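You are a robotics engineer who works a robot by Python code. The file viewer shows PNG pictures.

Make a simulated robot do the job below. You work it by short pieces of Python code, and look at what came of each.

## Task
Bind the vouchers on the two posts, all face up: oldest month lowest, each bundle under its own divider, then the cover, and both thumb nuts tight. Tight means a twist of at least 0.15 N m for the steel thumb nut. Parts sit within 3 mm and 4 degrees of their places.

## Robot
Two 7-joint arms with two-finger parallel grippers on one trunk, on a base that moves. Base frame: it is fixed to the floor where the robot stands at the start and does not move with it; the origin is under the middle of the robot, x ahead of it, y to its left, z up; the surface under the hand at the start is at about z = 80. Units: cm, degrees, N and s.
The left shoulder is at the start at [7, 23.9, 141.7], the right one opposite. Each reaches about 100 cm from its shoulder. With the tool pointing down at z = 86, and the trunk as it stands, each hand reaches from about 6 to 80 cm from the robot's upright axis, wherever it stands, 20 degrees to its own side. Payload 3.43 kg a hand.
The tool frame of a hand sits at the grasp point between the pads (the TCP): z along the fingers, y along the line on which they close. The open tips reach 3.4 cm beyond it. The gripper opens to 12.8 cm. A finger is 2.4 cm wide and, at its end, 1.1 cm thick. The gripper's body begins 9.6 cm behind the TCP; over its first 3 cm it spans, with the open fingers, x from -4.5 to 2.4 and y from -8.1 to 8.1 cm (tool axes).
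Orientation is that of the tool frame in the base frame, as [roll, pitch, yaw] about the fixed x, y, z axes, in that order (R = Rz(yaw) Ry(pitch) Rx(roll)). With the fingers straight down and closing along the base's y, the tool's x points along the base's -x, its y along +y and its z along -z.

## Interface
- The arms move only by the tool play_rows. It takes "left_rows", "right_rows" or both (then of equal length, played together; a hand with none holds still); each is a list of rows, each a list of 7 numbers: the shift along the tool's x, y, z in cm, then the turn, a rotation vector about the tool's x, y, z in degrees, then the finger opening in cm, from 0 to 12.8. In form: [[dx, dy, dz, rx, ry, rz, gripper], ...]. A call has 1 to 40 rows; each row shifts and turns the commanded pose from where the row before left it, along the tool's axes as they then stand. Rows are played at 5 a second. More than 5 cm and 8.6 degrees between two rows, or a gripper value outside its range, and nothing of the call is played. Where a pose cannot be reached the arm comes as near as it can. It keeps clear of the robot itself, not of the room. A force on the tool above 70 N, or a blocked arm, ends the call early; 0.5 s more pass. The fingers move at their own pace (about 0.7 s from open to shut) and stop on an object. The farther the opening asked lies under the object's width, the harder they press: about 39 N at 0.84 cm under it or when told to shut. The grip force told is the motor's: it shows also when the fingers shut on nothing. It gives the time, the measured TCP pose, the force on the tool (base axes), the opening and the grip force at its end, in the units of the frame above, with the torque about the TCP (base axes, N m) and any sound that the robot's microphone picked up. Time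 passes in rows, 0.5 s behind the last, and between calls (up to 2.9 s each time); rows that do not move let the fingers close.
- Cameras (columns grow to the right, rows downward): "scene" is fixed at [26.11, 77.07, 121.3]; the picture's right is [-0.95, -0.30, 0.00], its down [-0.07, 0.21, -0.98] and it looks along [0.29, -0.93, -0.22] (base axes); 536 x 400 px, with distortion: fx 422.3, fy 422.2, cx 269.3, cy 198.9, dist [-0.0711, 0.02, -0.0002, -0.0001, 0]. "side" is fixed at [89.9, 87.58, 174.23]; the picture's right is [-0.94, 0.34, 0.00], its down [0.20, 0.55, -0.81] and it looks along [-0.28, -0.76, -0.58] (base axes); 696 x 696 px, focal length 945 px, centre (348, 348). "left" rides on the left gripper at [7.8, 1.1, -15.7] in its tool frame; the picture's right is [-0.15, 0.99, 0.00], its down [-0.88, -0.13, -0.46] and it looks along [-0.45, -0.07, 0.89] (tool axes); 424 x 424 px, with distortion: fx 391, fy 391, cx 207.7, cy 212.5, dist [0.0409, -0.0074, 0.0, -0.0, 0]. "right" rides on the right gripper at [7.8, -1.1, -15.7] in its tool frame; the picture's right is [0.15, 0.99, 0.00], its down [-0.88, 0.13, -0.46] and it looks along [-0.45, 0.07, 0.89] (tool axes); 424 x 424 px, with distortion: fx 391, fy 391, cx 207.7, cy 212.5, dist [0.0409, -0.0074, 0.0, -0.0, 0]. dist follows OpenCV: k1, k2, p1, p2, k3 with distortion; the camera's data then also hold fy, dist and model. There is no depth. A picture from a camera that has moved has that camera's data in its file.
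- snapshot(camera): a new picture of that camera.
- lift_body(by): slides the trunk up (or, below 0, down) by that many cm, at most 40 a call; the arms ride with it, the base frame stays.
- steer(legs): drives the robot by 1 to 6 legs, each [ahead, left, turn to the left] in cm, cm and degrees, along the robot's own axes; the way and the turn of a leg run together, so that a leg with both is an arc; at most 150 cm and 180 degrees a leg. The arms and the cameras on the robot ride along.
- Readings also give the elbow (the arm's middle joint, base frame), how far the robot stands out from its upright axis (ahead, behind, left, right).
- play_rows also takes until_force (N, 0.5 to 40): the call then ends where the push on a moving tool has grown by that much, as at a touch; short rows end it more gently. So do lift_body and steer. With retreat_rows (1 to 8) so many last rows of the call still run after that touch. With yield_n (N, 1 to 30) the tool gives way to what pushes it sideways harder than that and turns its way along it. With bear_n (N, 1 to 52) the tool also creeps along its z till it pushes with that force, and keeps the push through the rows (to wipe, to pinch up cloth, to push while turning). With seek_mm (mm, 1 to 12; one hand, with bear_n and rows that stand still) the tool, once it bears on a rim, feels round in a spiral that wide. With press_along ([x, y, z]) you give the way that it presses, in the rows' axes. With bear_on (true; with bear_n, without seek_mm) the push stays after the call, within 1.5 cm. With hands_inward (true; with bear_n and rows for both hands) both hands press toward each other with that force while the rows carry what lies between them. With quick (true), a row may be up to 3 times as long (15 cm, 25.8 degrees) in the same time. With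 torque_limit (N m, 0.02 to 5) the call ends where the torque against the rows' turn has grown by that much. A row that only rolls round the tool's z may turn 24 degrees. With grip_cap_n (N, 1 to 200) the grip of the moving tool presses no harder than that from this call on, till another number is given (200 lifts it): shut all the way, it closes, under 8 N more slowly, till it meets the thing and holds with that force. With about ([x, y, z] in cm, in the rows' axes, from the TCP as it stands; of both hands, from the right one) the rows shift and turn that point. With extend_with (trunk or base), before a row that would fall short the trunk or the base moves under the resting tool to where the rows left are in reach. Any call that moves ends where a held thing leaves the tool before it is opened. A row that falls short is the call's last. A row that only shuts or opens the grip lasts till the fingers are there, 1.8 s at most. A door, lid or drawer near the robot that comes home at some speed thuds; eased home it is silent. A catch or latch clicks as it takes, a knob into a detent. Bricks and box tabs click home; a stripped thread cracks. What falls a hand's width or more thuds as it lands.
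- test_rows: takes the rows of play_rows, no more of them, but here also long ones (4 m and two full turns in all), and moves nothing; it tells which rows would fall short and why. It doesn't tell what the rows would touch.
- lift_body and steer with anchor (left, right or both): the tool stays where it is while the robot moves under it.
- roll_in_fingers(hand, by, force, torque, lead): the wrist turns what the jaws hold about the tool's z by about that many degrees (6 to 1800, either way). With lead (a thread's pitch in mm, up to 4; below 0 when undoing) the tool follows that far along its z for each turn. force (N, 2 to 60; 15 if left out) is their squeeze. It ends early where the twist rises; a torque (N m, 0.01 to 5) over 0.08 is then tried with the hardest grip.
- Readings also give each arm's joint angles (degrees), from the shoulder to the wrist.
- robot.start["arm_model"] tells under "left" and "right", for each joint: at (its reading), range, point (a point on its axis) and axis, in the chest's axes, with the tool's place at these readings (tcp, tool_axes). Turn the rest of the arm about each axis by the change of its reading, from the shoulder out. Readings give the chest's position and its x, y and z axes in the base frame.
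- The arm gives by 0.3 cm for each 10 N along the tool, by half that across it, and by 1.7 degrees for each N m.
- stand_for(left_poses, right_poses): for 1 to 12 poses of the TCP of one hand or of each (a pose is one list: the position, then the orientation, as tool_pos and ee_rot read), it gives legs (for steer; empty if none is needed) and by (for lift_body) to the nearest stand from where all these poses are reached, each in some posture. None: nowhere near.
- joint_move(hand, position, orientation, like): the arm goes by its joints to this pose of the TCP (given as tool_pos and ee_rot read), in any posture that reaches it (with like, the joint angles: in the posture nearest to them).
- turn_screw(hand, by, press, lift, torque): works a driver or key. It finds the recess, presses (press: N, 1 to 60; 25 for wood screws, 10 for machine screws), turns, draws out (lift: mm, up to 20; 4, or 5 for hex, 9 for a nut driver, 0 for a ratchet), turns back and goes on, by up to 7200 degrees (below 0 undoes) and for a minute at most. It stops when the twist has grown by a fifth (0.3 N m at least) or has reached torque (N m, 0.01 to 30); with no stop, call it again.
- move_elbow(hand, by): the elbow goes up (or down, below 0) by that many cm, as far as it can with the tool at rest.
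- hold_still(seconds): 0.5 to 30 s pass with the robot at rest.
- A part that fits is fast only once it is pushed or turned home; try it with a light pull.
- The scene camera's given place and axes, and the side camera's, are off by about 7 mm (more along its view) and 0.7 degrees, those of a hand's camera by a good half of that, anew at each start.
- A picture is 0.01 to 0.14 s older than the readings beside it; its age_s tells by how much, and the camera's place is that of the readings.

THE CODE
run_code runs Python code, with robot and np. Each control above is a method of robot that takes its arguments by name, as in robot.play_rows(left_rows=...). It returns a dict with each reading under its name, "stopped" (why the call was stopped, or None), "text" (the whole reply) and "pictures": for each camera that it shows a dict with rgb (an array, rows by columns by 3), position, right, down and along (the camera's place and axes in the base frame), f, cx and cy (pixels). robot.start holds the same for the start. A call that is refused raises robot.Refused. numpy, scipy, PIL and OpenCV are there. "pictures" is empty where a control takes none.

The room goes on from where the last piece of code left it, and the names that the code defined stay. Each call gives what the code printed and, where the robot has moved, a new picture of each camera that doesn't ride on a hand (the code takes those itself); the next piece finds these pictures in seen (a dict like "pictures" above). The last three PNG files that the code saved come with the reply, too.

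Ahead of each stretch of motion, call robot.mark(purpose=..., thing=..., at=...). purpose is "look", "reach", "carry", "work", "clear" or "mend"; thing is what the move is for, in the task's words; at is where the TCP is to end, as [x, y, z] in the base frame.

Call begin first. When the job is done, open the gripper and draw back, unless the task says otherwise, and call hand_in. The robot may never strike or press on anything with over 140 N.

Request:
begin()

```text
The code runs in /workdir/runs/start0.
time_s: 0.0
left_tool_pos: [65.27, 2.87, 115.84]
left_ee_rot: [-180.0, -0.2, -179.9]
left_ft_force: [0.5, -0.2, -0.5]
left_torque: [0.02, 0.04, 0.04]
left_finger_gap: 12.8
left_gripper_force: 0.1
left_joint angles: [87.3, 16.5, -88.9, 84.2, -92.8, 90.0, -112.3]
left_elbow: [48.85, 32.81, 139.59]
right_tool_pos: [43.06, -41.18, 122.69]
right_ee_rot: [179.8, 0.0, -179.9]
right_ft_force: [-0.3, 1.0, -0.2]
right_torque: [0.03, -0.03, -0.02]
right_finger_gap: 12.8
right_gripper_force: 0.2
right_joint angles: [-21.9, 146.8, -8.3, 129.0, 125.9, -33.5, 26.8]
right_elbow: [23.24, -47.69, 173.56]
trunk travel left (down, up): [-89.7, 4.3]
robot x, y, heading: [-0.15, -0.03, -0.3]
stands out: [70.4, 29.9, 39.8, 56.0]
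chest position: [0.46, -0.17, 141.65]
chest axes: [[1.0, 0.0, -0.004], [0.0, 1.0, 0.0011], [0.004, -0.0011, 1.0]]
at 0 s; pictures: scene, side
```

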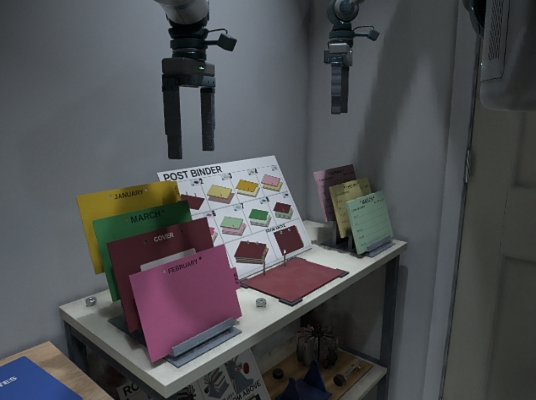

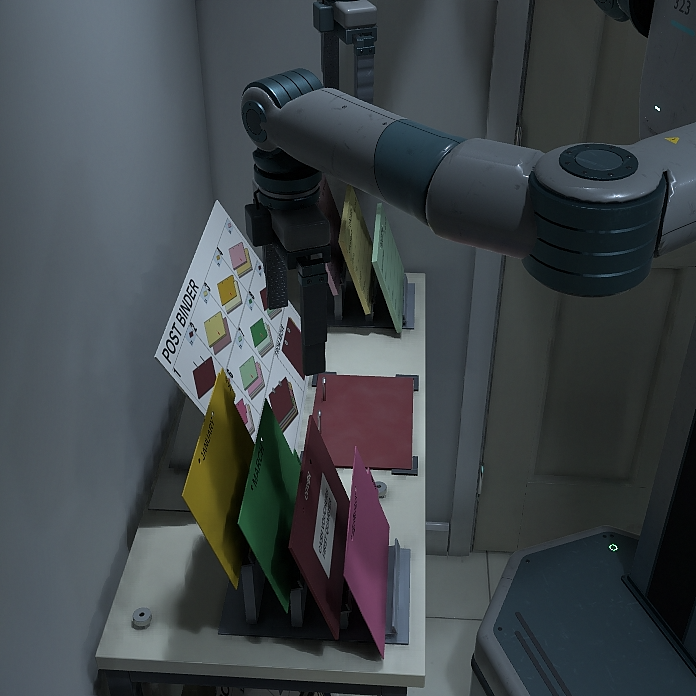

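```python
from PIL import Image
import cv2, os, json
print(robot.start.keys())
print(robot.start['arm_model'])
P={}
for c in ['scene','side','left','right']:
    r=robot.snapshot(camera=c)
    P[c]=r['pictures'][c]
    print(c,{k:v for k,v in P[c].items() if k!='rgb'})
def save(img,name,s=1,box=None):
    if box: img=img[box[1]:box[3],box[0]:box[2]]
    img=cv2.resize(img,None,fx=s,fy=s,interpolation=cv2.INTER_CUBIC)
    Image.fromarray(img).save(name)
save(P['left']['rgb'],'l.png',2);save(P['right']['rgb'],'r.png',2);save(P['scene']['rgb'],'s.png',4,(50,140,420,400))
```

```text
dict_keys(['stopped', 'text', 'time_s', 'left_tool_pos', 'left_ee_rot', 'left_ft_force', 'left_torque', 'left_finger_gap', 'left_gripper_force', 'left_joint angles', 'left_elbow', 'right_tool_pos', 'right_ee_rot', 'right_ft_force', 'right_torque', 'right_finger_gap', 'right_gripper_force', 'right_joint angles', 'right_elbow', 'trunk travel left (down, up)', 'robot x, y, heading', 'stands out', 'chest position', 'chest axes', 'pictures', 'arm_model'])
{'left': {'at': [87.3, 16.53, -88.85, 84.25, -92.75, 90.04, -112.32], 'range': [[-66.0, 170.0], [-23.0, 147.0], [-147.0, 147.0], [2.0, 144.0], [-164.0, 164.0], [-115.0, 115.0], [-172.0, 172.0]], 'point': [[6.44, 16.49, 0.04], [6.44, 24.1, 0.04], [18.74, 27.76, -0.5], [48.4, 33.16, -1.72], [55.5, 24.44, -1.81], [64.19, 3.26, -1.7], [64.23, 3.25, -7.2]], 'axis': [[0.0, -1.0, 0.0011], [0.0431, 0.0011, 0.9991], [-0.9578, -0.2845, 0.0416], [-0.0374, -0.0203, -0.9991], [-0.3797, 0.9251, -0.0046], [0.9251, 0.3797, 0.0057], [-0.0068, 0.0014, 1.0]], 'slides': [False, False, False, False, False, False, False], 'tcp': [64.35, 3.23, -25.3], 'tool_axes': [[-1.0, 0.0001, -0.0068], [0.0001, 1.0, -0.0014], [0.0068, -0.0014, -1.0]]}, 'right': {'at': [-21.91, 146.76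, -8.3, 128.96, 125.92, -33.53, 26.85], 'range': [[-66.0, 170.0], [-23.0, 147.0], [-147.0, 147.0], [2.0, 144.0], [-164.0, 164.0], [-115.0, 115.0], [-172.0, 172.0]], 'point': [[6.44, -16.17, 0.08], [6.44, -23.79, 0.09], [10.41, -30.82, 10.08], [22.58, -47.63, 31.98], [30.55, -46.58, 24.11], [41.95, -40.86, 5.1], [41.99, -40.85, -0.4]], 'axis': [[0.0, -1.0, 0.0011], [-0.9293, 0.0004, 0.3694], [0.309, -0.5473, 0.7778], [0.3346, 0.8281, 0.4498], [0.498, 0.2499, -0.8304], [0.4516, -0.8922, 0.0024], [0.0063, 0.0005, -1.0]], 'slides': [False, False, False, False, False, False, False], 'tcp': [42.1, -40.84, -18.5], 'tool_axes': [[-1.0, 0.0, -0.0063], [0.0, 1.0, 0.0005], [0.0063, 0.0005, -1.0]]}}
scene {'position': array([ 26.11,  77.07, 121.3 ]), 'right': array([-0.9545, -0.2982,  0.    ]), 'down': array([-0.0653,  0.209 , -0.9757]), 'along': array([ 0.2909, -0.9313, -0.219 ]), 'f': 422.3, 'cx': 269.3, 'cy': 198.9, 'fy': 422.2, 'dist': array([-0.0711,  0.02  , -0.0002, -0.0001,  0.    ]), 'model': 'radial', 'age_s': 0.092}
side {'position': array([ 89.9 ,  87.58, 174.23]), 'right': array([-0.9401,  0.3409,  0.    ]), 'down': array([ 0.1982,  0.5468, -0.8135]), 'along': array([-0.2773, -0.7648, -0.5816]), 'f': 944.8, 'cx': 348.0, 'cy': 348.0, 'age_s': 0.09}
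left {'position': array([ 57.5 ,   4.07, 131.48]), 'right': array([1.471e-01, 9.891e-01, 1.000e-04]), 'down': array([ 0.881 , -0.1311,  0.4546]), 'along': array([ 0.4496, -0.0667, -0.8907]), 'f': 391.0, 'cx': 207.7, 'cy': 212.5, 'fy': 391.0, 'dist': array([ 0.0409, -0.0074,  0.    , -0.    ,  0.    ]), 'model': 'radial', 'age_s': 0.032}
right {'position': array([ 35.32, -42.08, 138.34]), 'right': array([-0.1471,  0.9891,  0.0038]), 'down': array([0.8817, 0.1295, 0.4536]), 'along': array([ 0.4482,  0.0701, -0.8912]), 'f': 391.0, 'cx': 207.7, 'cy': 212.5, 'fy': 391.0, 'dist': array([ 0.0409, -0.0074,  0.    , -0.    ,  0.    ]), 'model': 'radial', 'age_s': 0.025}
at 0 s; pictures: l.png, r.png, s.png
```

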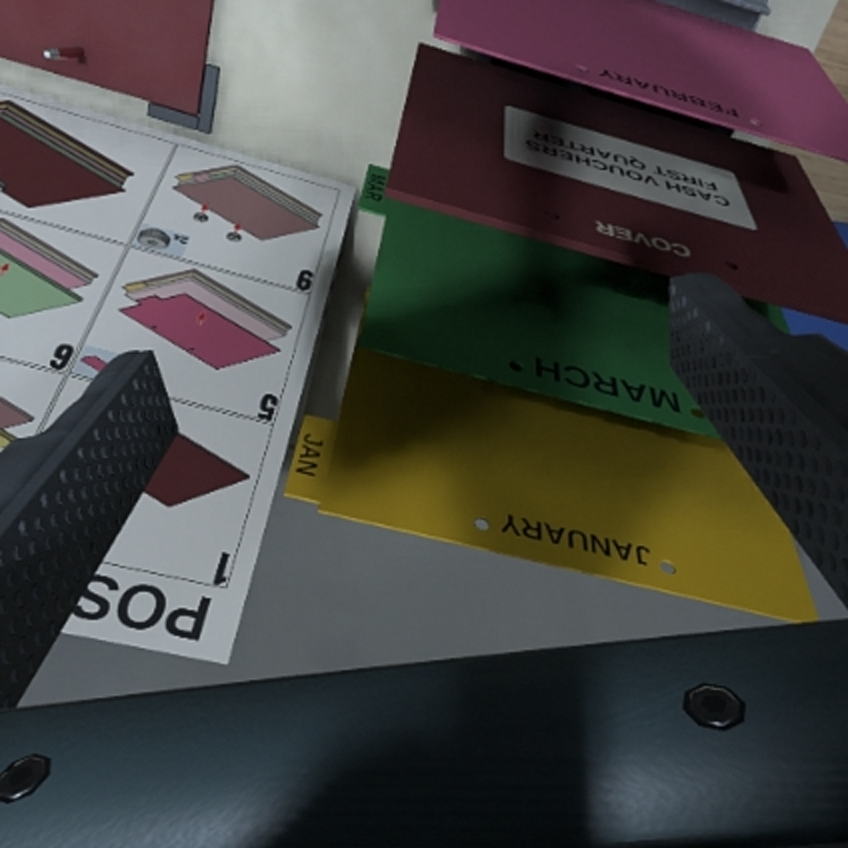

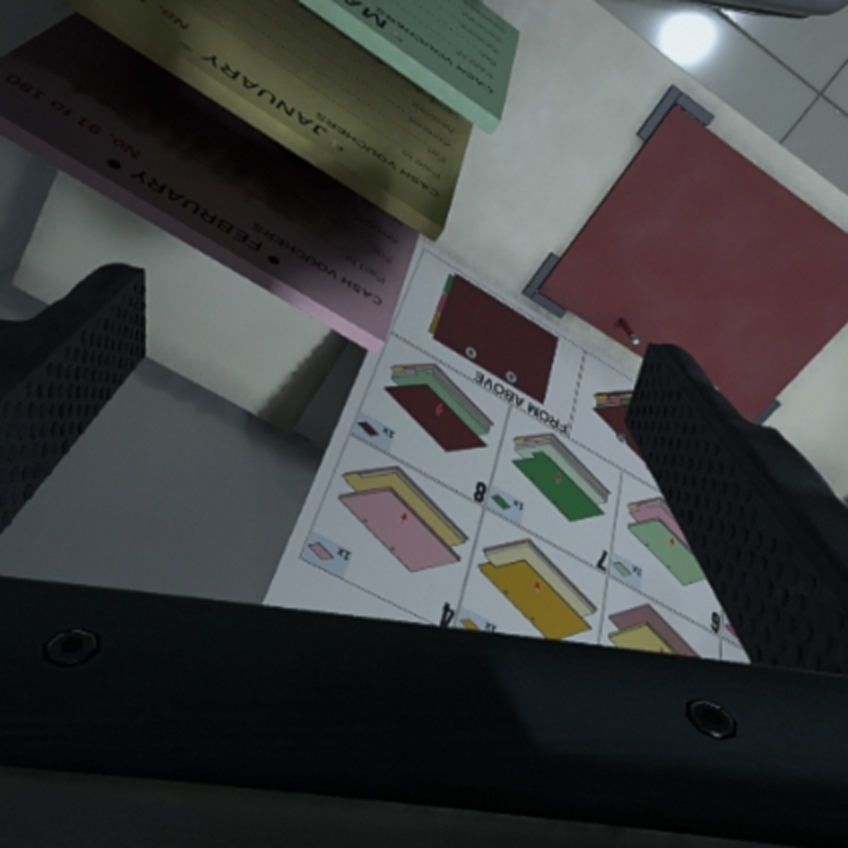

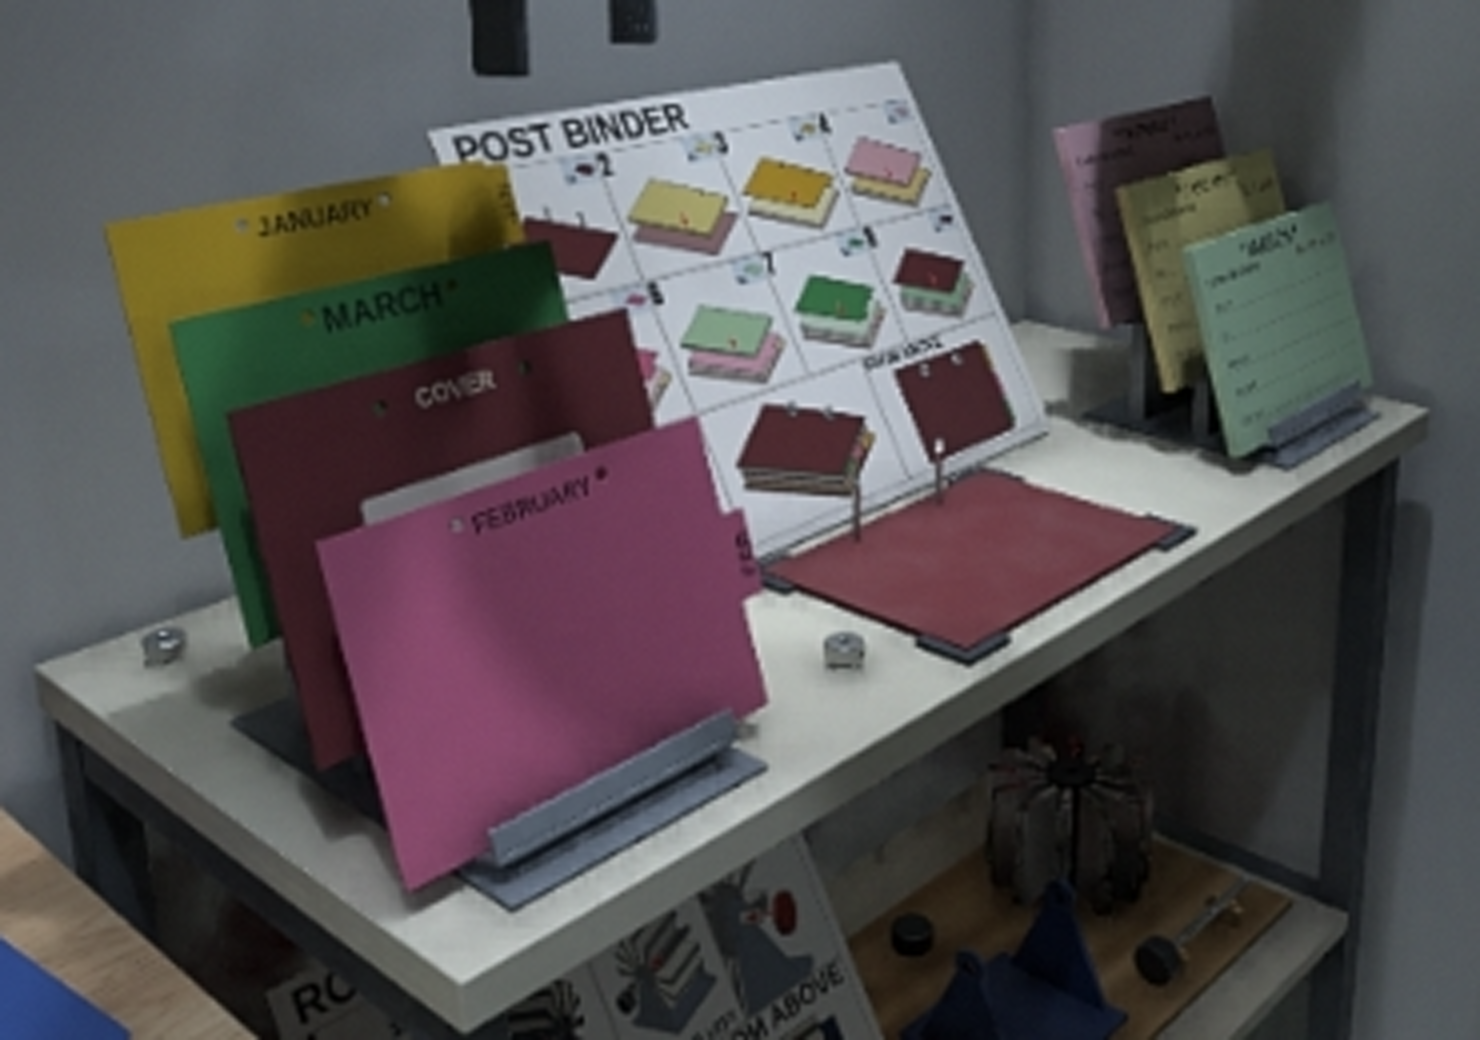

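```python
def avg(c,n=8):
    ims=[];p=None
    for i in range(n):
        p=robot.snapshot(camera=c)['pictures'][c]; ims.append(p['rgb'].astype(np.float32))
    p=dict(p); p['f32']=np.mean(ims,0); p['rgb']=np.clip(p['f32']+.5,0,255).astype(np.uint8); return p
for c in P: P[c]=avg(c)
P0={k:dict(v) for k,v in P.items()}
def crop(p,name,box,s,g=1.0,grid=20):
    img=p['f32'] if 'f32' in p else p['rgb'].astype(np.float32)
    x0,y0,x1,y1=box
    im=cv2.resize(img[y0:y1,x0:x1],None,fx=s,fy=s,interpolation=cv2.INTER_CUBIC)
    im=(255*(np.clip(im,0,255)/255)**(1/g)).astype(np.uint8).copy()
    if grid:
        for x in range((x0//grid+1)*grid,x1,grid):
            X=int((x-x0+.5)*s); cv2.line(im,(X,0),(X,8),(255,255,0),1); cv2.putText(im,str(x),(X-12,22),0,.4,(255,255,0),1)
        for y in range((y0//grid+1)*grid,y1,grid):
            Y=int((y-y0+.5)*s); cv2.line(im,(0,Y),(8,Y),(255,255,0),1); cv2.putText(im,str(y),(10,Y+4),0,.4,(255,255,0),1)
    Image.fromarray(im).save(name); return im
crop(P['side'],'a.png',(90,350,440,696),4,1.4)
crop(P['side'],'b.png',(140,170,440,500),4,1.4)
crop(P['scene'],'c.png',(220,150,420,320),7,1.3)
r=robot.snapshot(camera='side');print(r['text'])
```

```text
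taken
at 0 s; pictures: a.png, b.png, c.png
```

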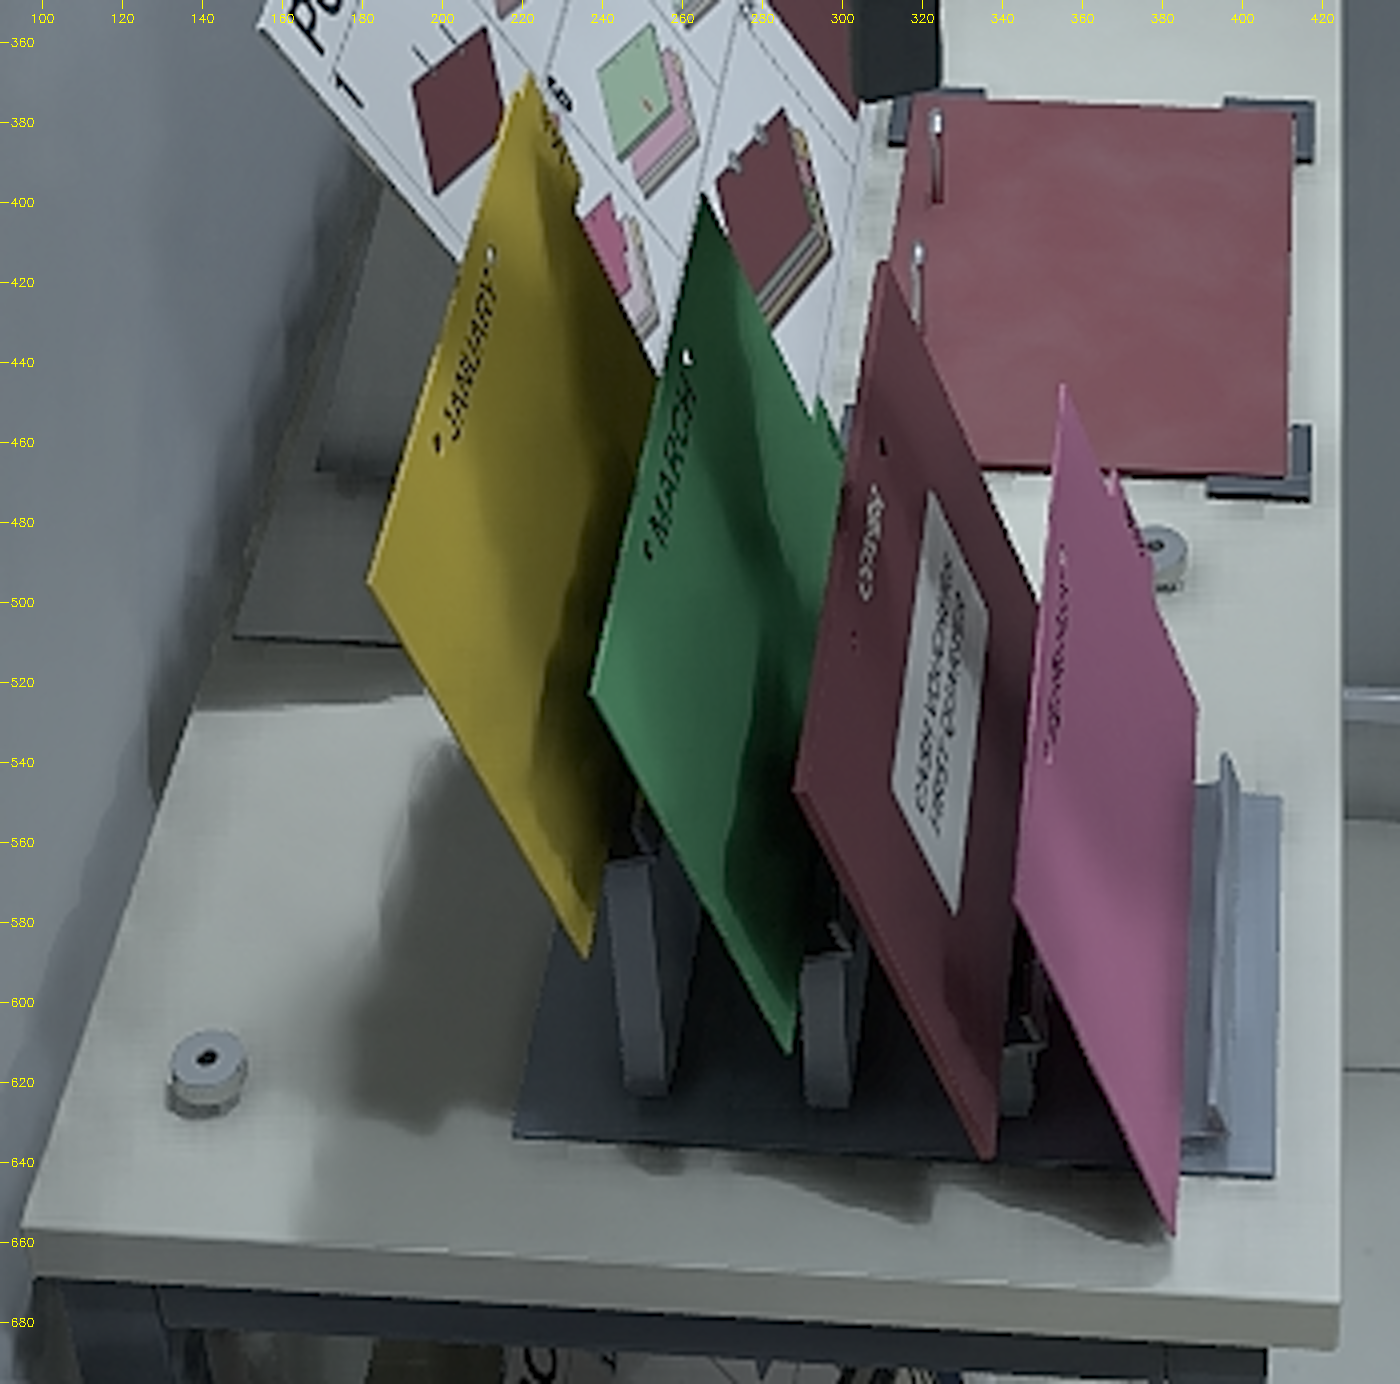

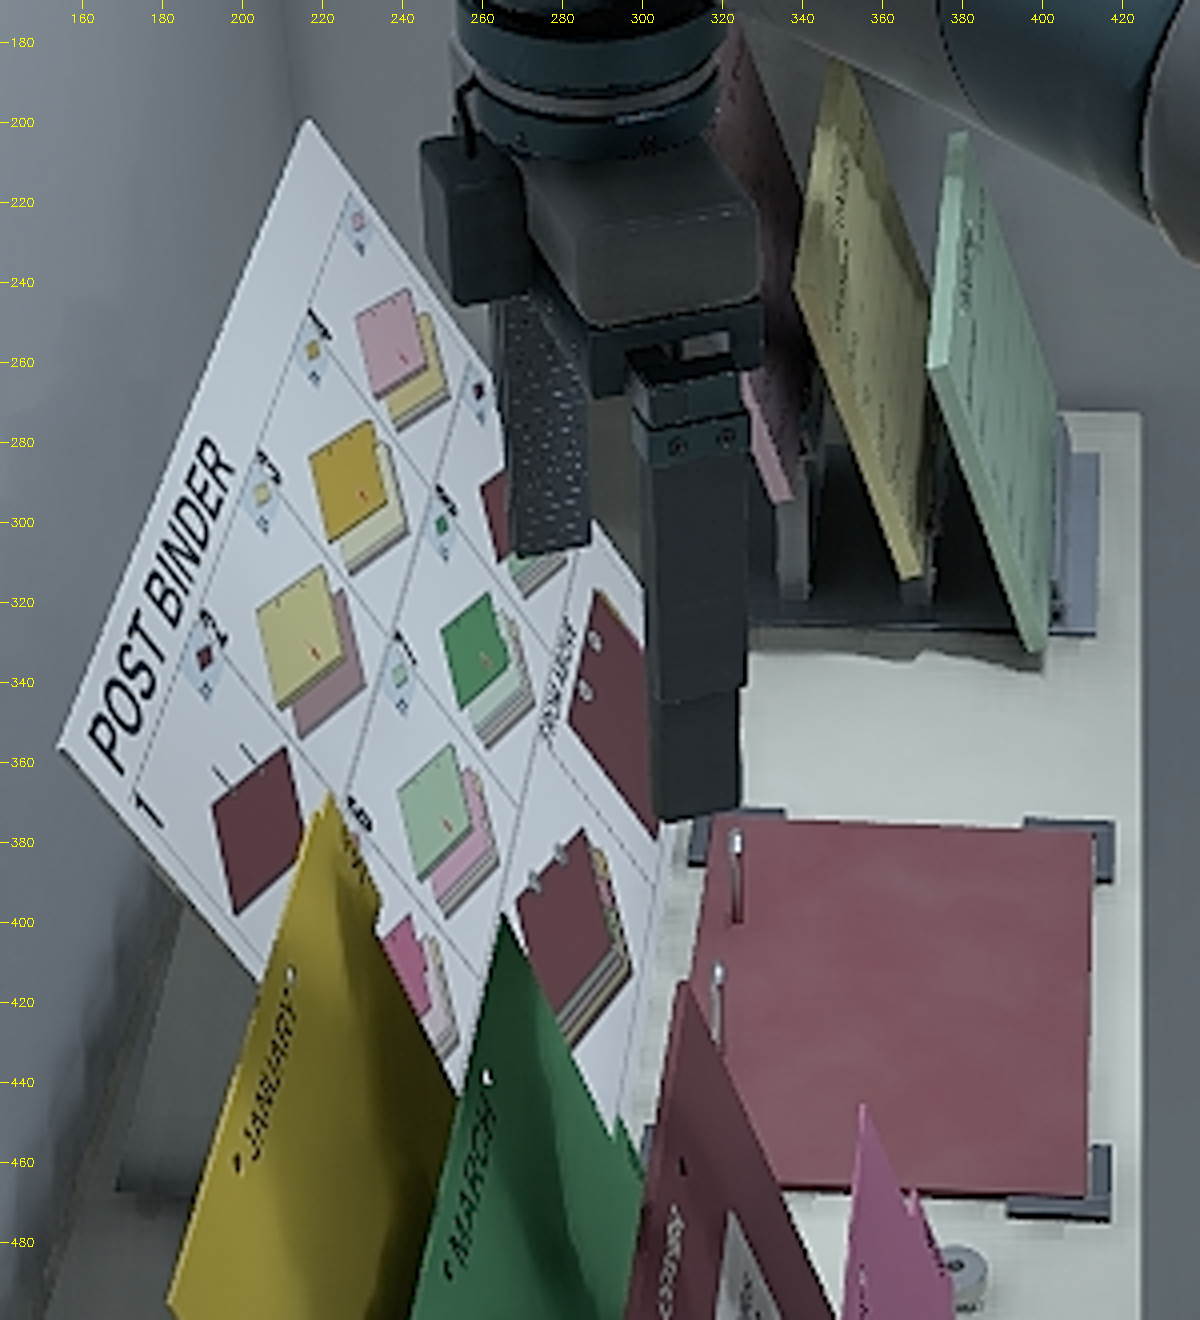

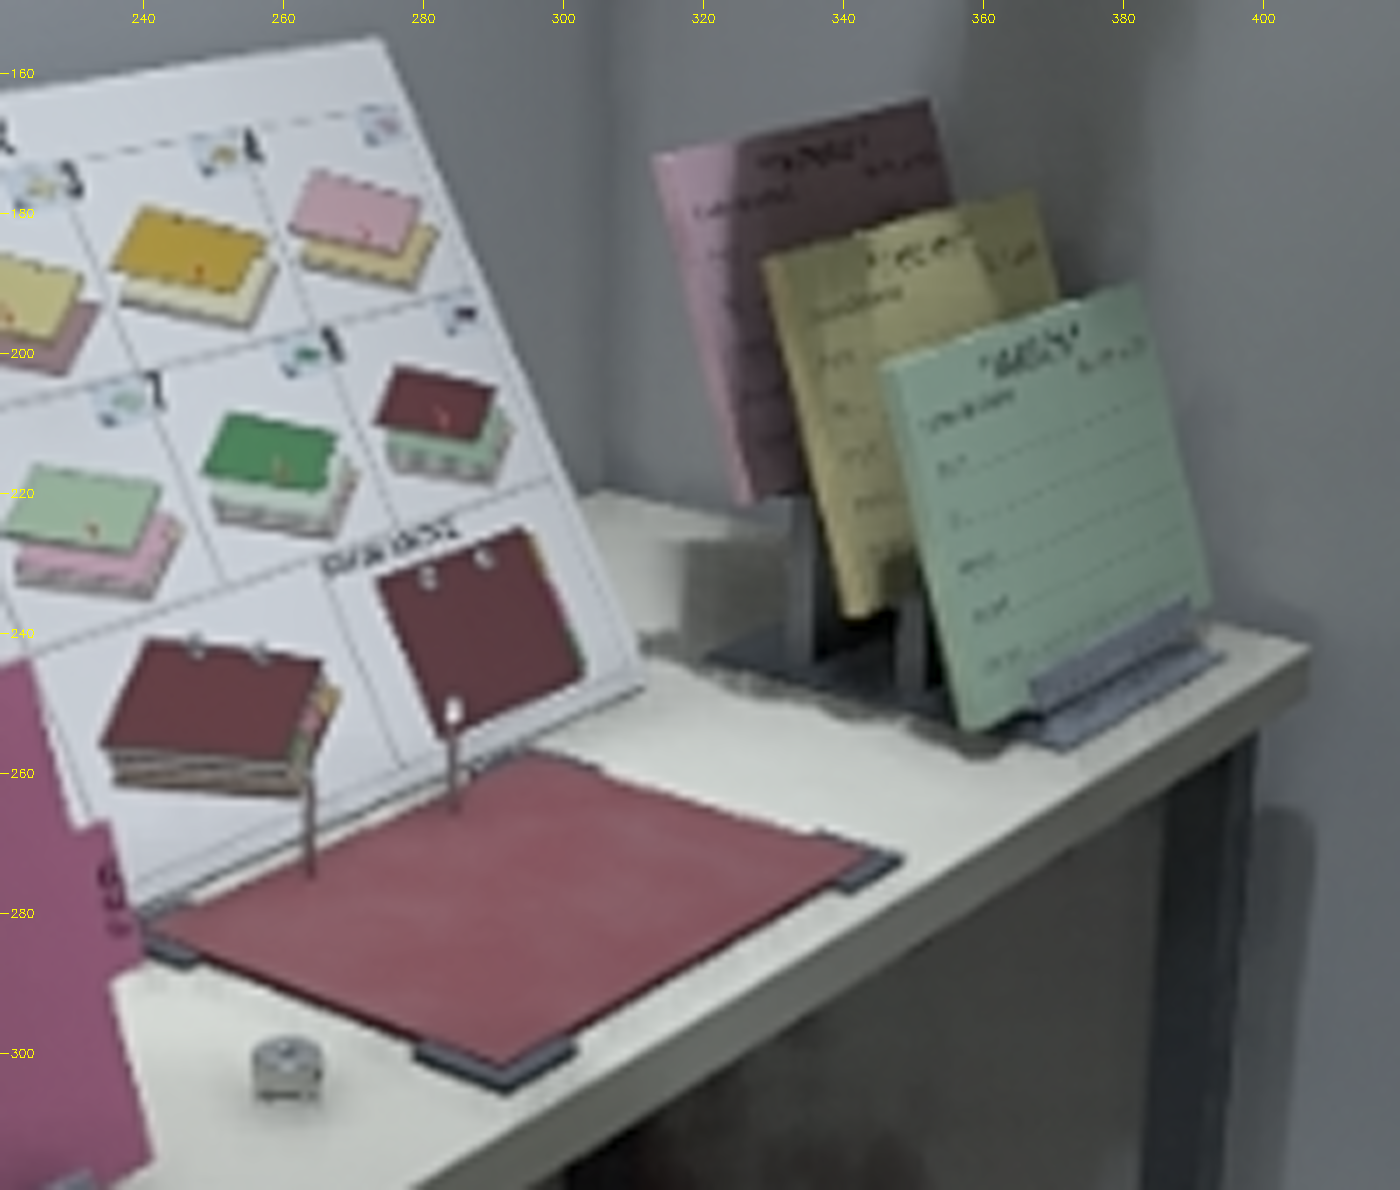

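```python
from scipy.spatial.transform import Rotation as Rot
from scipy.optimize import least_squares
np.set_printoptions(precision=2,suppress=True,linewidth=160)
def camR(p): 
    R=np.array([p['right'],p['down'],p['along']]).T
    U,_,V=np.linalg.svd(R); return U@V
def KD(p): return np.array([[p['f'],0,p['cx']],[0,p.get('fy',p['f']),p['cy']],[0,0,1.]]), np.array(p.get('dist',np.zeros(5)),float)
def ray(p,uv):
    K,D=KD(p); n=cv2.undistortPoints(np.array(uv,float).reshape(1,1,2),K,D).ravel()
    d=camR(p)@np.array([n[0],n[1],1]); return np.array(p['position'],float),d/np.linalg.norm(d)
def proj(p,X):
    K,D=KD(p); X=np.atleast_2d(X).astype(float); Xc=(X-np.array(p['position']))@camR(p)
    x=Xc[:,0]/Xc[:,2];y=Xc[:,1]/Xc[:,2];r2=x*x+y*y;k=1+D[0]*r2+D[1]*r2*r2
    xd=x*k+2*D[2]*x*y+D[3]*(r2+2*x*x); yd=y*k+D[2]*(r2+2*y*y)+2*D[3]*x*y
    return np.stack([K[0,0]*xd+K[0,2],K[1,1]*yd+K[1,2]],1)
def onz(p,uv,z):
    o,d=ray(p,uv); return o+d*(z-o[2])/d[2]
def tri(obs):
    A=np.zeros((3,3));b=np.zeros(3)
    for p,uv in obs:
        o,d=ray(p,uv);M=np.eye(3)-np.outer(d,d);A+=M;b+=M@o
    X=np.linalg.solve(A,b); return X,[ (proj(p,X)[0]-uv).round(1) for p,uv in obs]
crop(P['left'],'a.png',(0,0,424,340),3.4,1.5)
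crop(P['right'],'b.png',(0,0,424,340),3.4,1.5)
crop(P['scene'],'c.png',(55,170,275,400),6,1.3)
```

```text
at 0 s; pictures: a.png, b.png, c.png
```

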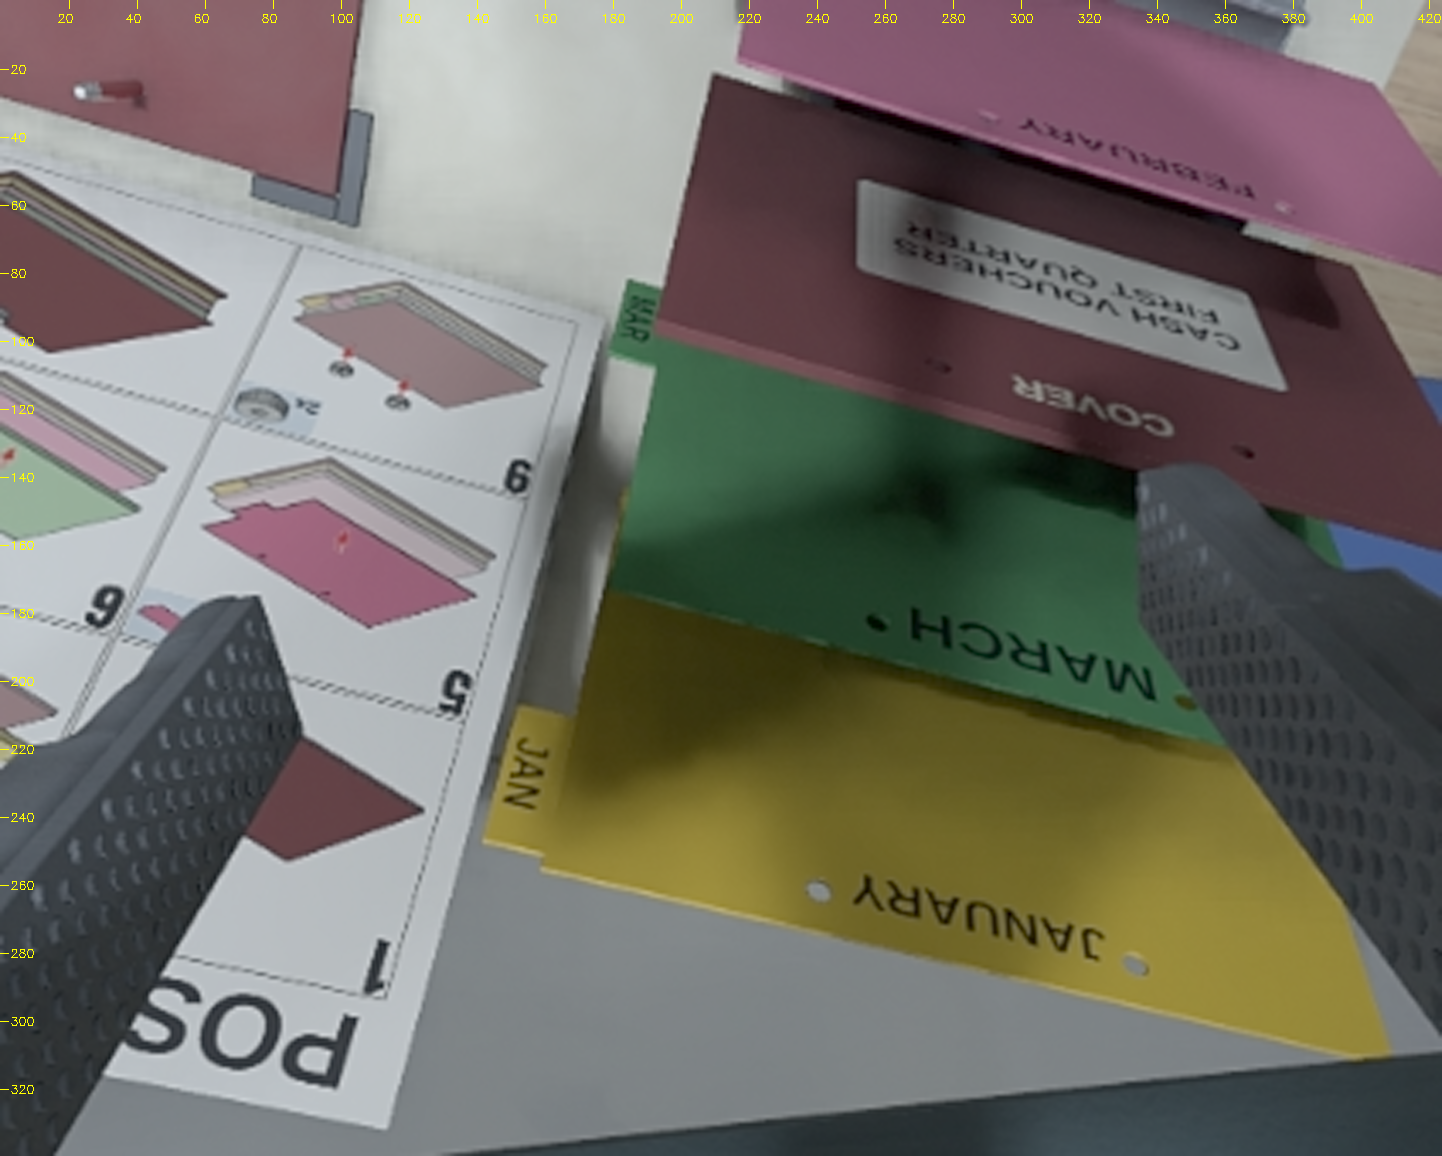

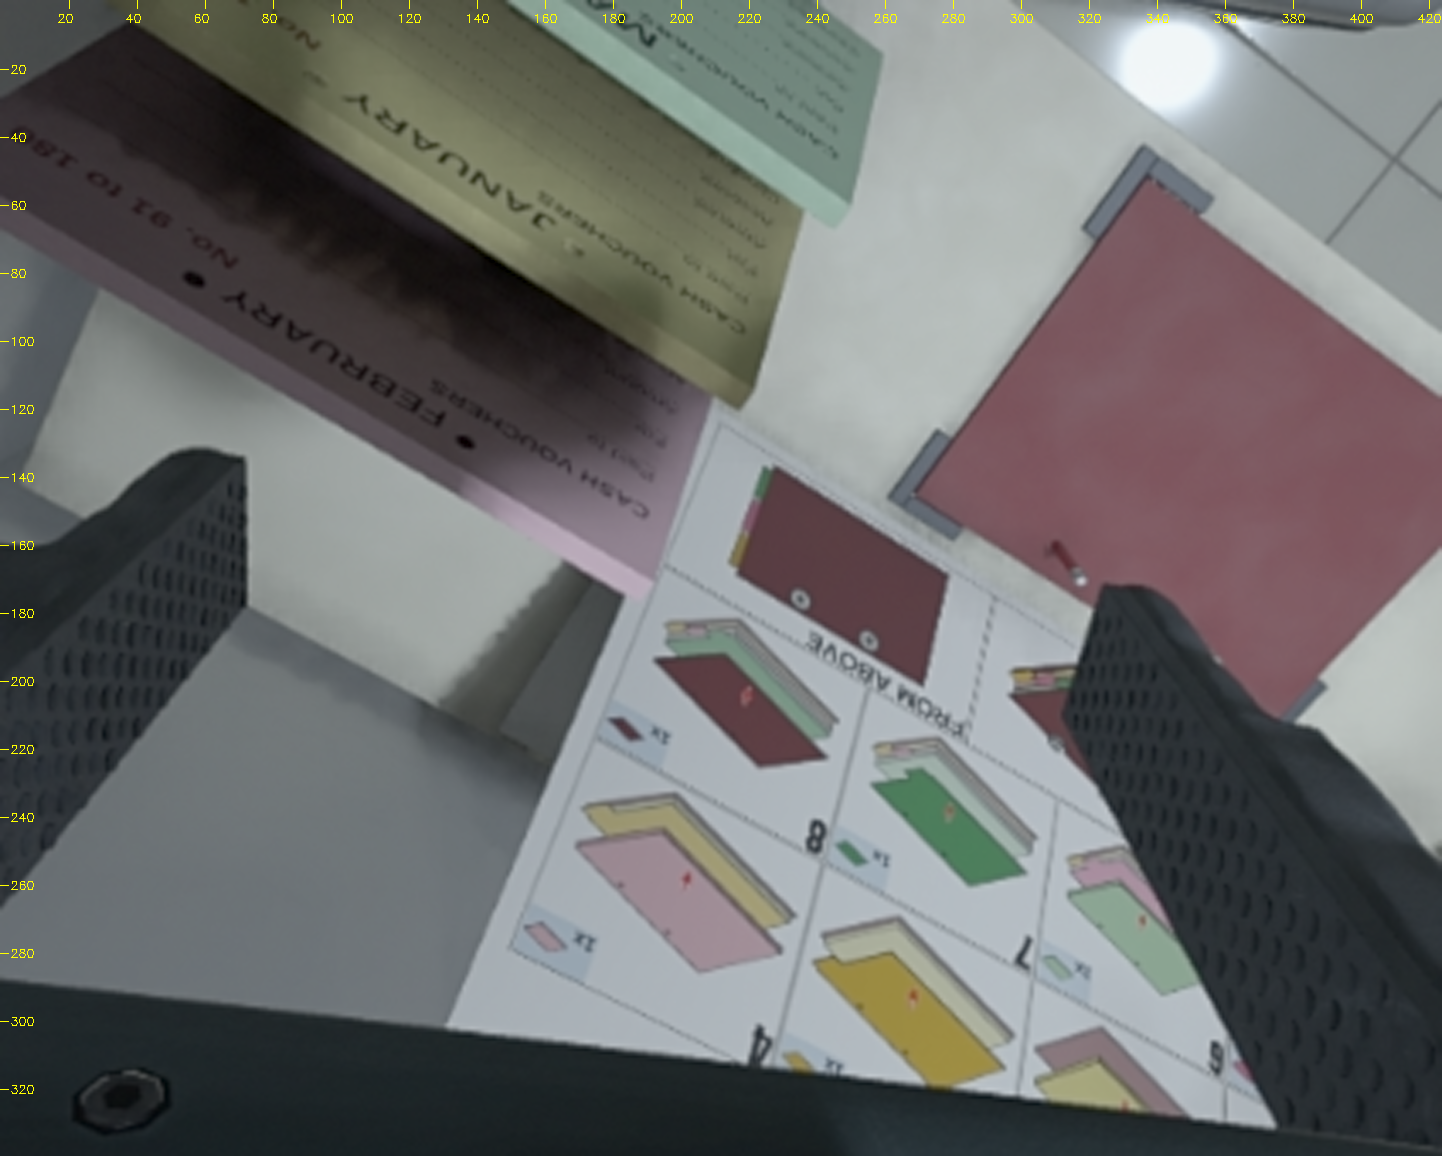

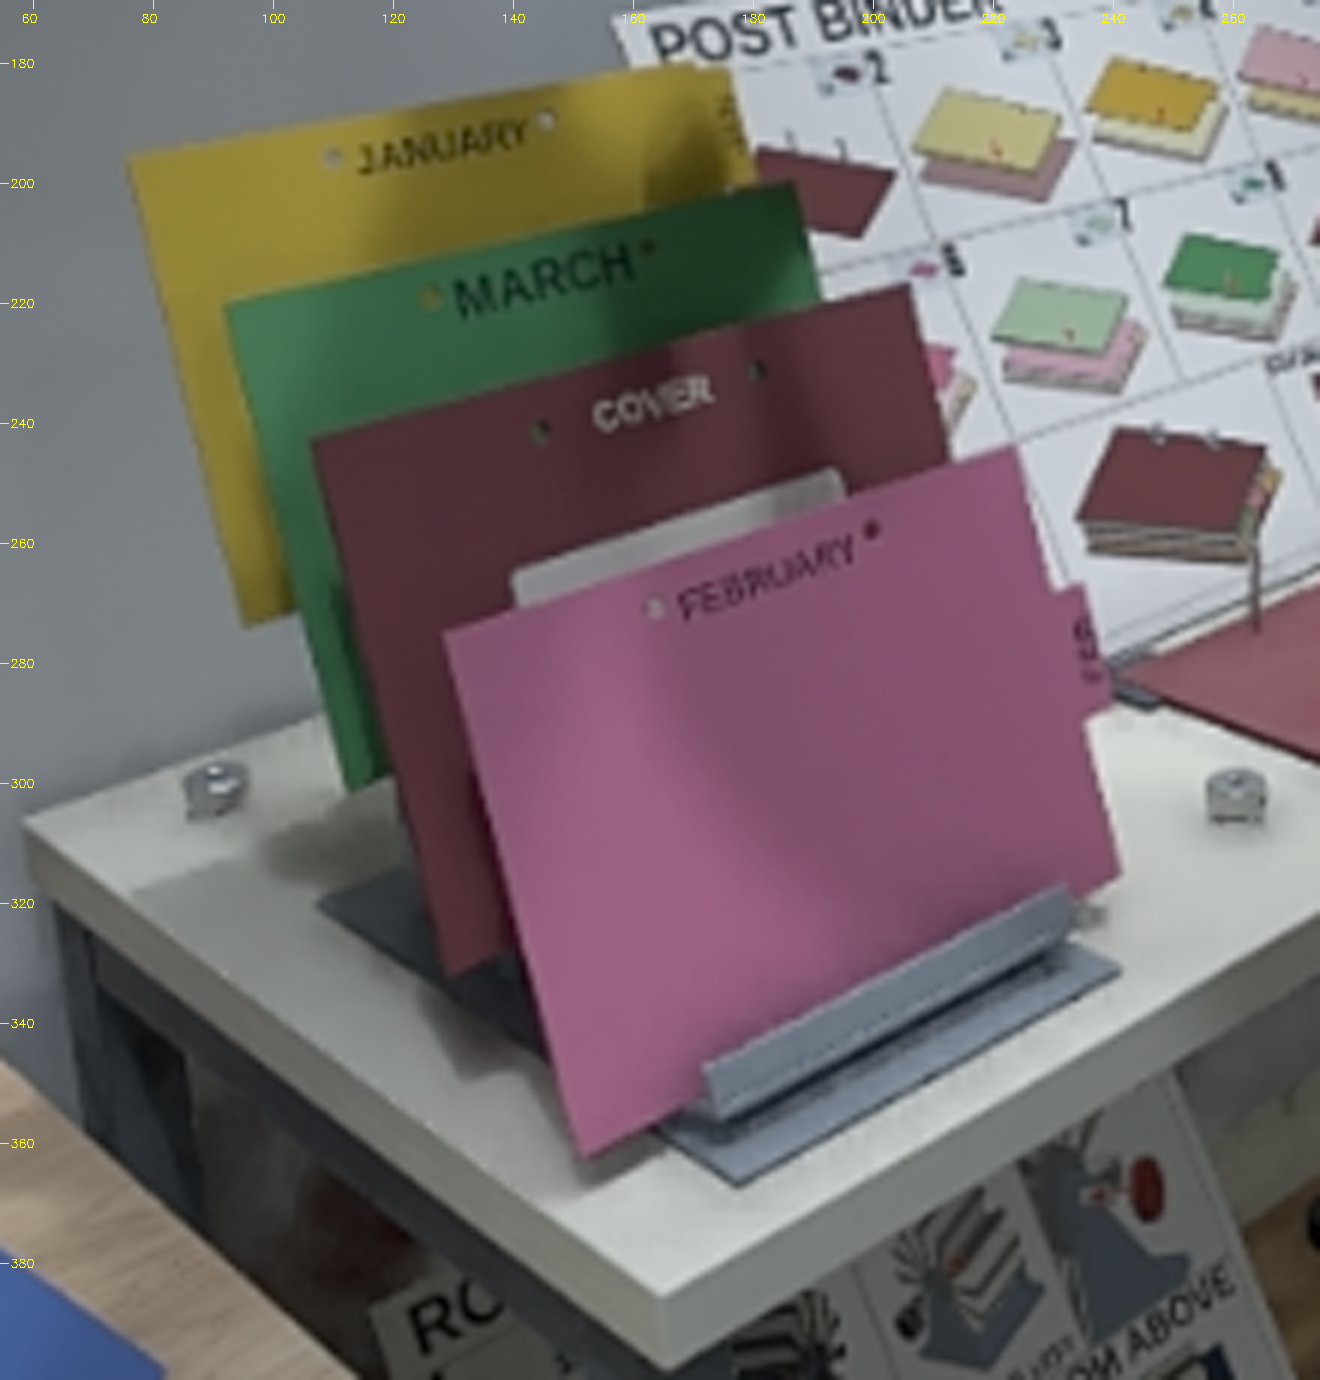

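```python
CR={'SA':('side',90,350,4),'SB':('side',140,170,4),'CA':('scene',220,150,7),'CB':('scene',55,170,6),'L':('left',0,0,3.4),'R':('right',0,0,3.4)}
pts={
'jdTL':dict(SA=(367,580),CB=(127,158)),'jdTR':dict(SA=(514,85),CB=(690,63),L=(541,871)),'jdBL':dict(SA=(586,960),CB=(246,629)),
'jdhL':dict(SA=(438,443),CB=(333,157),L=(1135,965)),'jdhR':dict(SA=(491,256),CB=(546,120),L=(819,890)),
'mdTL':dict(SA=(590,692),CB=(225,304)),'mdTR':dict(SA=(703,193),CB=(795,181),L=(607,590)),'mdBL':dict(SA=(790,1055),CB=(349,793)),
'mdhL':dict(SA=(648,550),CB=(431,297),L=(1186,702)),'mdhR':dict(SA=(687,357),CB=(648,246),L=(877,623)),
'cvTL':dict(SA=(803,792),CB=(314,441)),'cvTR':dict(SA=(888,261),CB=(911,285),L=(659,320)),'cvBL':dict(SA=(994,1158),CB=(449,977)),
'cvhL':dict(SA=(854,640),CB=(541,431),L=(1243,452)),'cvhR':dict(SA=(883,446),CB=(757,370),L=(937,367)),
'fdTL':dict(SA=(1015,900),CB=(443,632)),'fdTR':dict(SA=(1063,383),CB=(1016,444),L=(738,62)),'fdBL':dict(SA=(1173,1237),CB=(585,1160)),'fdBR':dict(SA=(1198,706),CB=(1123,875)),
'fdhL':dict(SA=(1049,757),CB=(655,607),L=(1285,207)),'fdhR':dict(SA=(1062,553),CB=(871,530),L=(990,117)),
'tFL':dict(SA=(1340,1303),CB=(665,1296)),'tBL':dict(SA=(20,1225),CB=(22,821)),'tFR':dict(SB=(1141,413),CA=(1310,648)),
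'bBR':dict(SB=(712,820),CA=(533,752),R=(915,493)),'bFR':dict(SB=(1094,832),CA=(870,851),R=(1150,178)),'bFL':dict(SB=(1087,1194),CA=(503,1066)),'bBL':dict(CA=(150,919),L=(336,194)),
'pRt':dict(SB=(737,838),CA=(454,705),R=(1081,581)),'pRb':dict(SB=(737,921),CA=(454,810),R=(1055,546)),
'pLt':dict(SB=(718,968),L=(79,92)),'pLb':dict(CA=(310,877),L=(140,90)),
'n1':dict(SA=(1155,545),CA=(287,1052)),'n2':dict(SA=(207,1057),CB=(215,775)),
'cTL':dict(SB=(57,747),CB=(611,17),L=(388,1130)),'cTR':dict(SB=(308,117),CA=(381,37)),
'mbTL':dict(SB=(946,366),CA=(897,372),R=(851,203)),'mbTLb':dict(SB=(928,364),CA=(881,364),R=(836,228)),'mbTR':dict(SB=(967,133),CA=(1140,286)),'mbBL':dict(SB=(1046,650),CA=(970,732),R=(883,54)),
'jbTL':dict(CA=(778,265),R=(755,387)),'jbBL':dict(SB=(921,577),CA=(857,618)),
'fbTL':dict(CA=(668,160),R=(652,580)),'fbBL':dict(SB=(794,499),CA=(750,503)),
'rkFL':dict(SA=(1274,1175),CB=(738,1184)),'rkFR':dict(SA=(1281,797),CB=(1121,967)),'rkBL':dict(SA=(513,1135),CB=(317,905)),
}
OB={}
for n,d in pts.items():
    OB[n]=[(CR[k][0],np.array([CR[k][1]+v[0]/CR[k][3]-.5,CR[k][2]+v[1]/CR[k][3]-.5])) for k,v in d.items()]
def adj(p,x):
    q=dict(p);R=camR(p)@Rot.from_rotvec(np.radians(x[3:6])).as_matrix()
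    q['position']=np.array(p['position'])+camR(p)@x[:3];q['right'],q['down'],q['along']=R.T;return q
cams=['scene','side','left','right'];names=list(OB)
X0=np.array([tri([(P0[c],uv) for c,uv in OB[n]])[0] for n in names])
def res(x):
    C={c:adj(P0[c],x[6*i:6*i+6]) for i,c in enumerate(cams)};X=x[24:].reshape(-1,3);r=[]
    for j,n in enumerate(names):
        for c,uv in OB[n]: r+=list((proj(C[c],X[j])[0]-uv)/0.5)
    for i,c in enumerate(cams):
        s=1 if i<2 else .55
        r+=list(x[6*i:6*i+3]/(np.array([.4,.4,.7])*s))+list(x[6*i+3:6*i+6]/(.45*s))
    g=lambda n:X[names.index(n)]
    r+=[(g('tFL')[2]-g('tBL')[2])/.1,(g('tFL')[2]-g('tFR')[2])/.1]
    return np.array(r)
sol=least_squares(res,np.r_[np.zeros(24),X0.ravel()],loss='soft_l1')
CX={c:sol.x[6*i:6*i+6] for i,c in enumerate(cams)};print(CX)
W={n:sol.x[24:].reshape(-1,3)[j] for j,n in enumerate(names)}
C={c:adj(P0[c],CX[c]) for c in cams}
for n in names: print(n,W[n],[(proj(C[c],W[n])[0]-uv).round(1).tolist() for c,uv in OB[n]])
```

```text
{'scene': array([-0.23, -1.1 , -0.28, -0.41,  0.21,  0.15]), 'side': array([ 0.17,  0.06, -0.38, -0.11,  0.21, -0.  ]), 'left': array([-0.11, -0.11,  0.37, -0.02, -0.21, -0.03]), 'right': array([ 0.02,  0.04,  0.05, -0.08,  0.17, -0.1 ])}
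jdTL [ 81.79  16.8  105.96] [[-0.0, 0.2], [0.3, -0.3]]
jdTR [ 73.3   -2.28 106.04] [[-0.2, 0.3], [0.6, -0.8], [0.0, -0.0]]
jdBL [77.52 18.79 91.9 ] [[0.0, -0.1], [-0.1, 0.2]]
jdhL [ 78.76  11.14 104.9 ] [[-0.1, -0.1], [-0.0, 0.1], [0.0, -0.1]]
jdhR [ 75.55   3.82 104.84] [[-0.1, -0.0], [0.1, 0.1], [0.0, 0.0]]
mdTL [ 76.76  19.04 102.34] [[-0.0, 0.0], [0.0, -0.0]]
mdTR [ 68.28  -0.11 102.27] [[-0.6, -0.4], [-0.2, 0.2], [0.1, -0.3]]
mdBL [72.46 21.04 88.33] [[0.0, -0.1], [-0.1, 0.1]]
mdhL [ 73.72  13.41 101.3 ] [[-0.0, 0.1], [0.1, -0.1], [0.0, 0.0]]
mdhR [ 70.49   6.04 101.3 ] [[0.2, 0.0], [-0.0, 0.1], [-0.0, 0.2]]
cvTL [71.89 21.69 99.49] [[0.0, -0.0], [-0.0, 0.1]]
cvTR [62.99  1.88 99.54] [[0.0, 0.2], [-0.2, -0.3], [-0.1, -0.1]]
cvBL [67.39 23.81 84.85] [[-0.0, 0.2], [0.1, -0.2]]
cvhL [68.57 15.68 98.2 ] [[0.1, 0.0], [-0.1, -0.1], [-0.0, 0.0]]
cvhR [65.33  8.32 98.16] [[-0.2, -0.1], [0.1, 0.1], [0.1, -0.1]]
fdTL [66.67 23.61 95.27] [[-0.0, 0.1], [0.1, -0.1]]
fdTR [58.14  4.46 95.21] [[0.1, 0.2], [-0.1, -0.3], [-0.1, -0.0]]
fdBL [62.43 25.36 80.96] [[0.0, -0.2], [-0.2, 0.2]]
fdBR [53.93  6.36 81.17] [[0.0, -0.1], [-0.1, 0.1]]
fdhL [63.62 17.97 94.04] [[-0.1, -0.3], [-0.0, 0.4], [0.1, -0.0]]
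fdhR [60.35 10.56 94.15] [[0.8, 0.1], [0.2, -0.1], [-0.0, 0.4]]
tFL [58.35 28.29 79.73] [[0.1, -0.2], [-0.2, -0.0]]
tBL [93.92 12.54 79.76] [[-0.0, 0.1], [0.1, 0.1]]
tFR [ 21.89 -54.1   79.75] [[-0.2, 0.1], [0.3, -0.0]]
bBR [ 51.77 -29.83  80.27] [[0.6, -0.3], [-0.2, 0.9], [-0.2, 0.3]]
bFR [ 37.6  -23.45  80.51] [[-0.2, -0.1], [0.2, 0.3], [0.1, 0.0]]
bFL [46.31 -3.78 80.39] [[-0.0, 0.1], [0.1, -0.1]]
bBL [60.37 -9.83 80.83] [[-0.5, 0.0], [-0.1, -0.1]]
pRt [ 53.17 -22.87  84.72] [[-0.3, -0.2], [-0.3, 0.2], [0.2, -0.4]]
pRb [ 53.14 -22.99  80.48] [[-0.1, -0.2], [-0.2, 0.3], [0.1, -0.1]]
pLt [ 56.21 -16.    84.32] [[0.1, 0.0], [-0.0, 0.1]]
pLb [ 56.32 -15.54  80.55] [[0.1, -0.0], [0.0, 0.0]]
n1 [52.47 -1.25 81.18] [[-0.0, 0.1], [0.1, -0.1]]
n2 [87.69  9.54 81.19] [[-0.0, 0.1], [0.1, -0.1]]
cTL [ 79.99  -7.47 106.35] [[0.1, -0.1], [-0.3, 0.2], [-0.0, 0.0]]
cTR [ 62.81 -46.   106.43] [[0.0, -0.1], [-0.1, 0.1]]
mbTL [ 39.   -36.91  95.28] [[0.4, 0.2], [-0.3, -0.3], [-0.1, 0.0]]
mbTLb [ 39.73 -37.22  95.39] [[0.1, -0.0], [-0.5, 0.0], [-0.0, -0.1]]
mbTR [ 30.43 -56.24  95.24] [[0.0, -0.1], [-0.1, 0.1]]
mbBL [ 34.87 -35.07  81.3 ] [[-0.1, 0.1], [1.3, -0.1], [0.0, 0.1]]
jbTL [ 44.06 -39.1   98.76] [[0.1, 0.0], [-0.0, 0.0]]
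jbBL [ 40.01 -36.93  85.05] [[-0.1, 0.3], [0.3, -0.4]]
fbTL [ 49.1  -41.39 102.43] [[-0.0, -0.0], [0.0, -0.0]]
fbBL [ 44.92 -39.22  88.73] [[-0.0, 0.0], [0.1, -0.1]]
rkFL [58.57 23.85 80.12] [[-0.0, 0.2], [0.1, -0.2]]
rkFR [52.53 10.25 80.21] [[0.0, -0.0], [-0.0, 0.0]]
rkBL [79.51 14.62 80.07] [[0.0, -0.0], [-0.0, 0.0]]
at 0 s; pictures: none, as the robot has not moved
```

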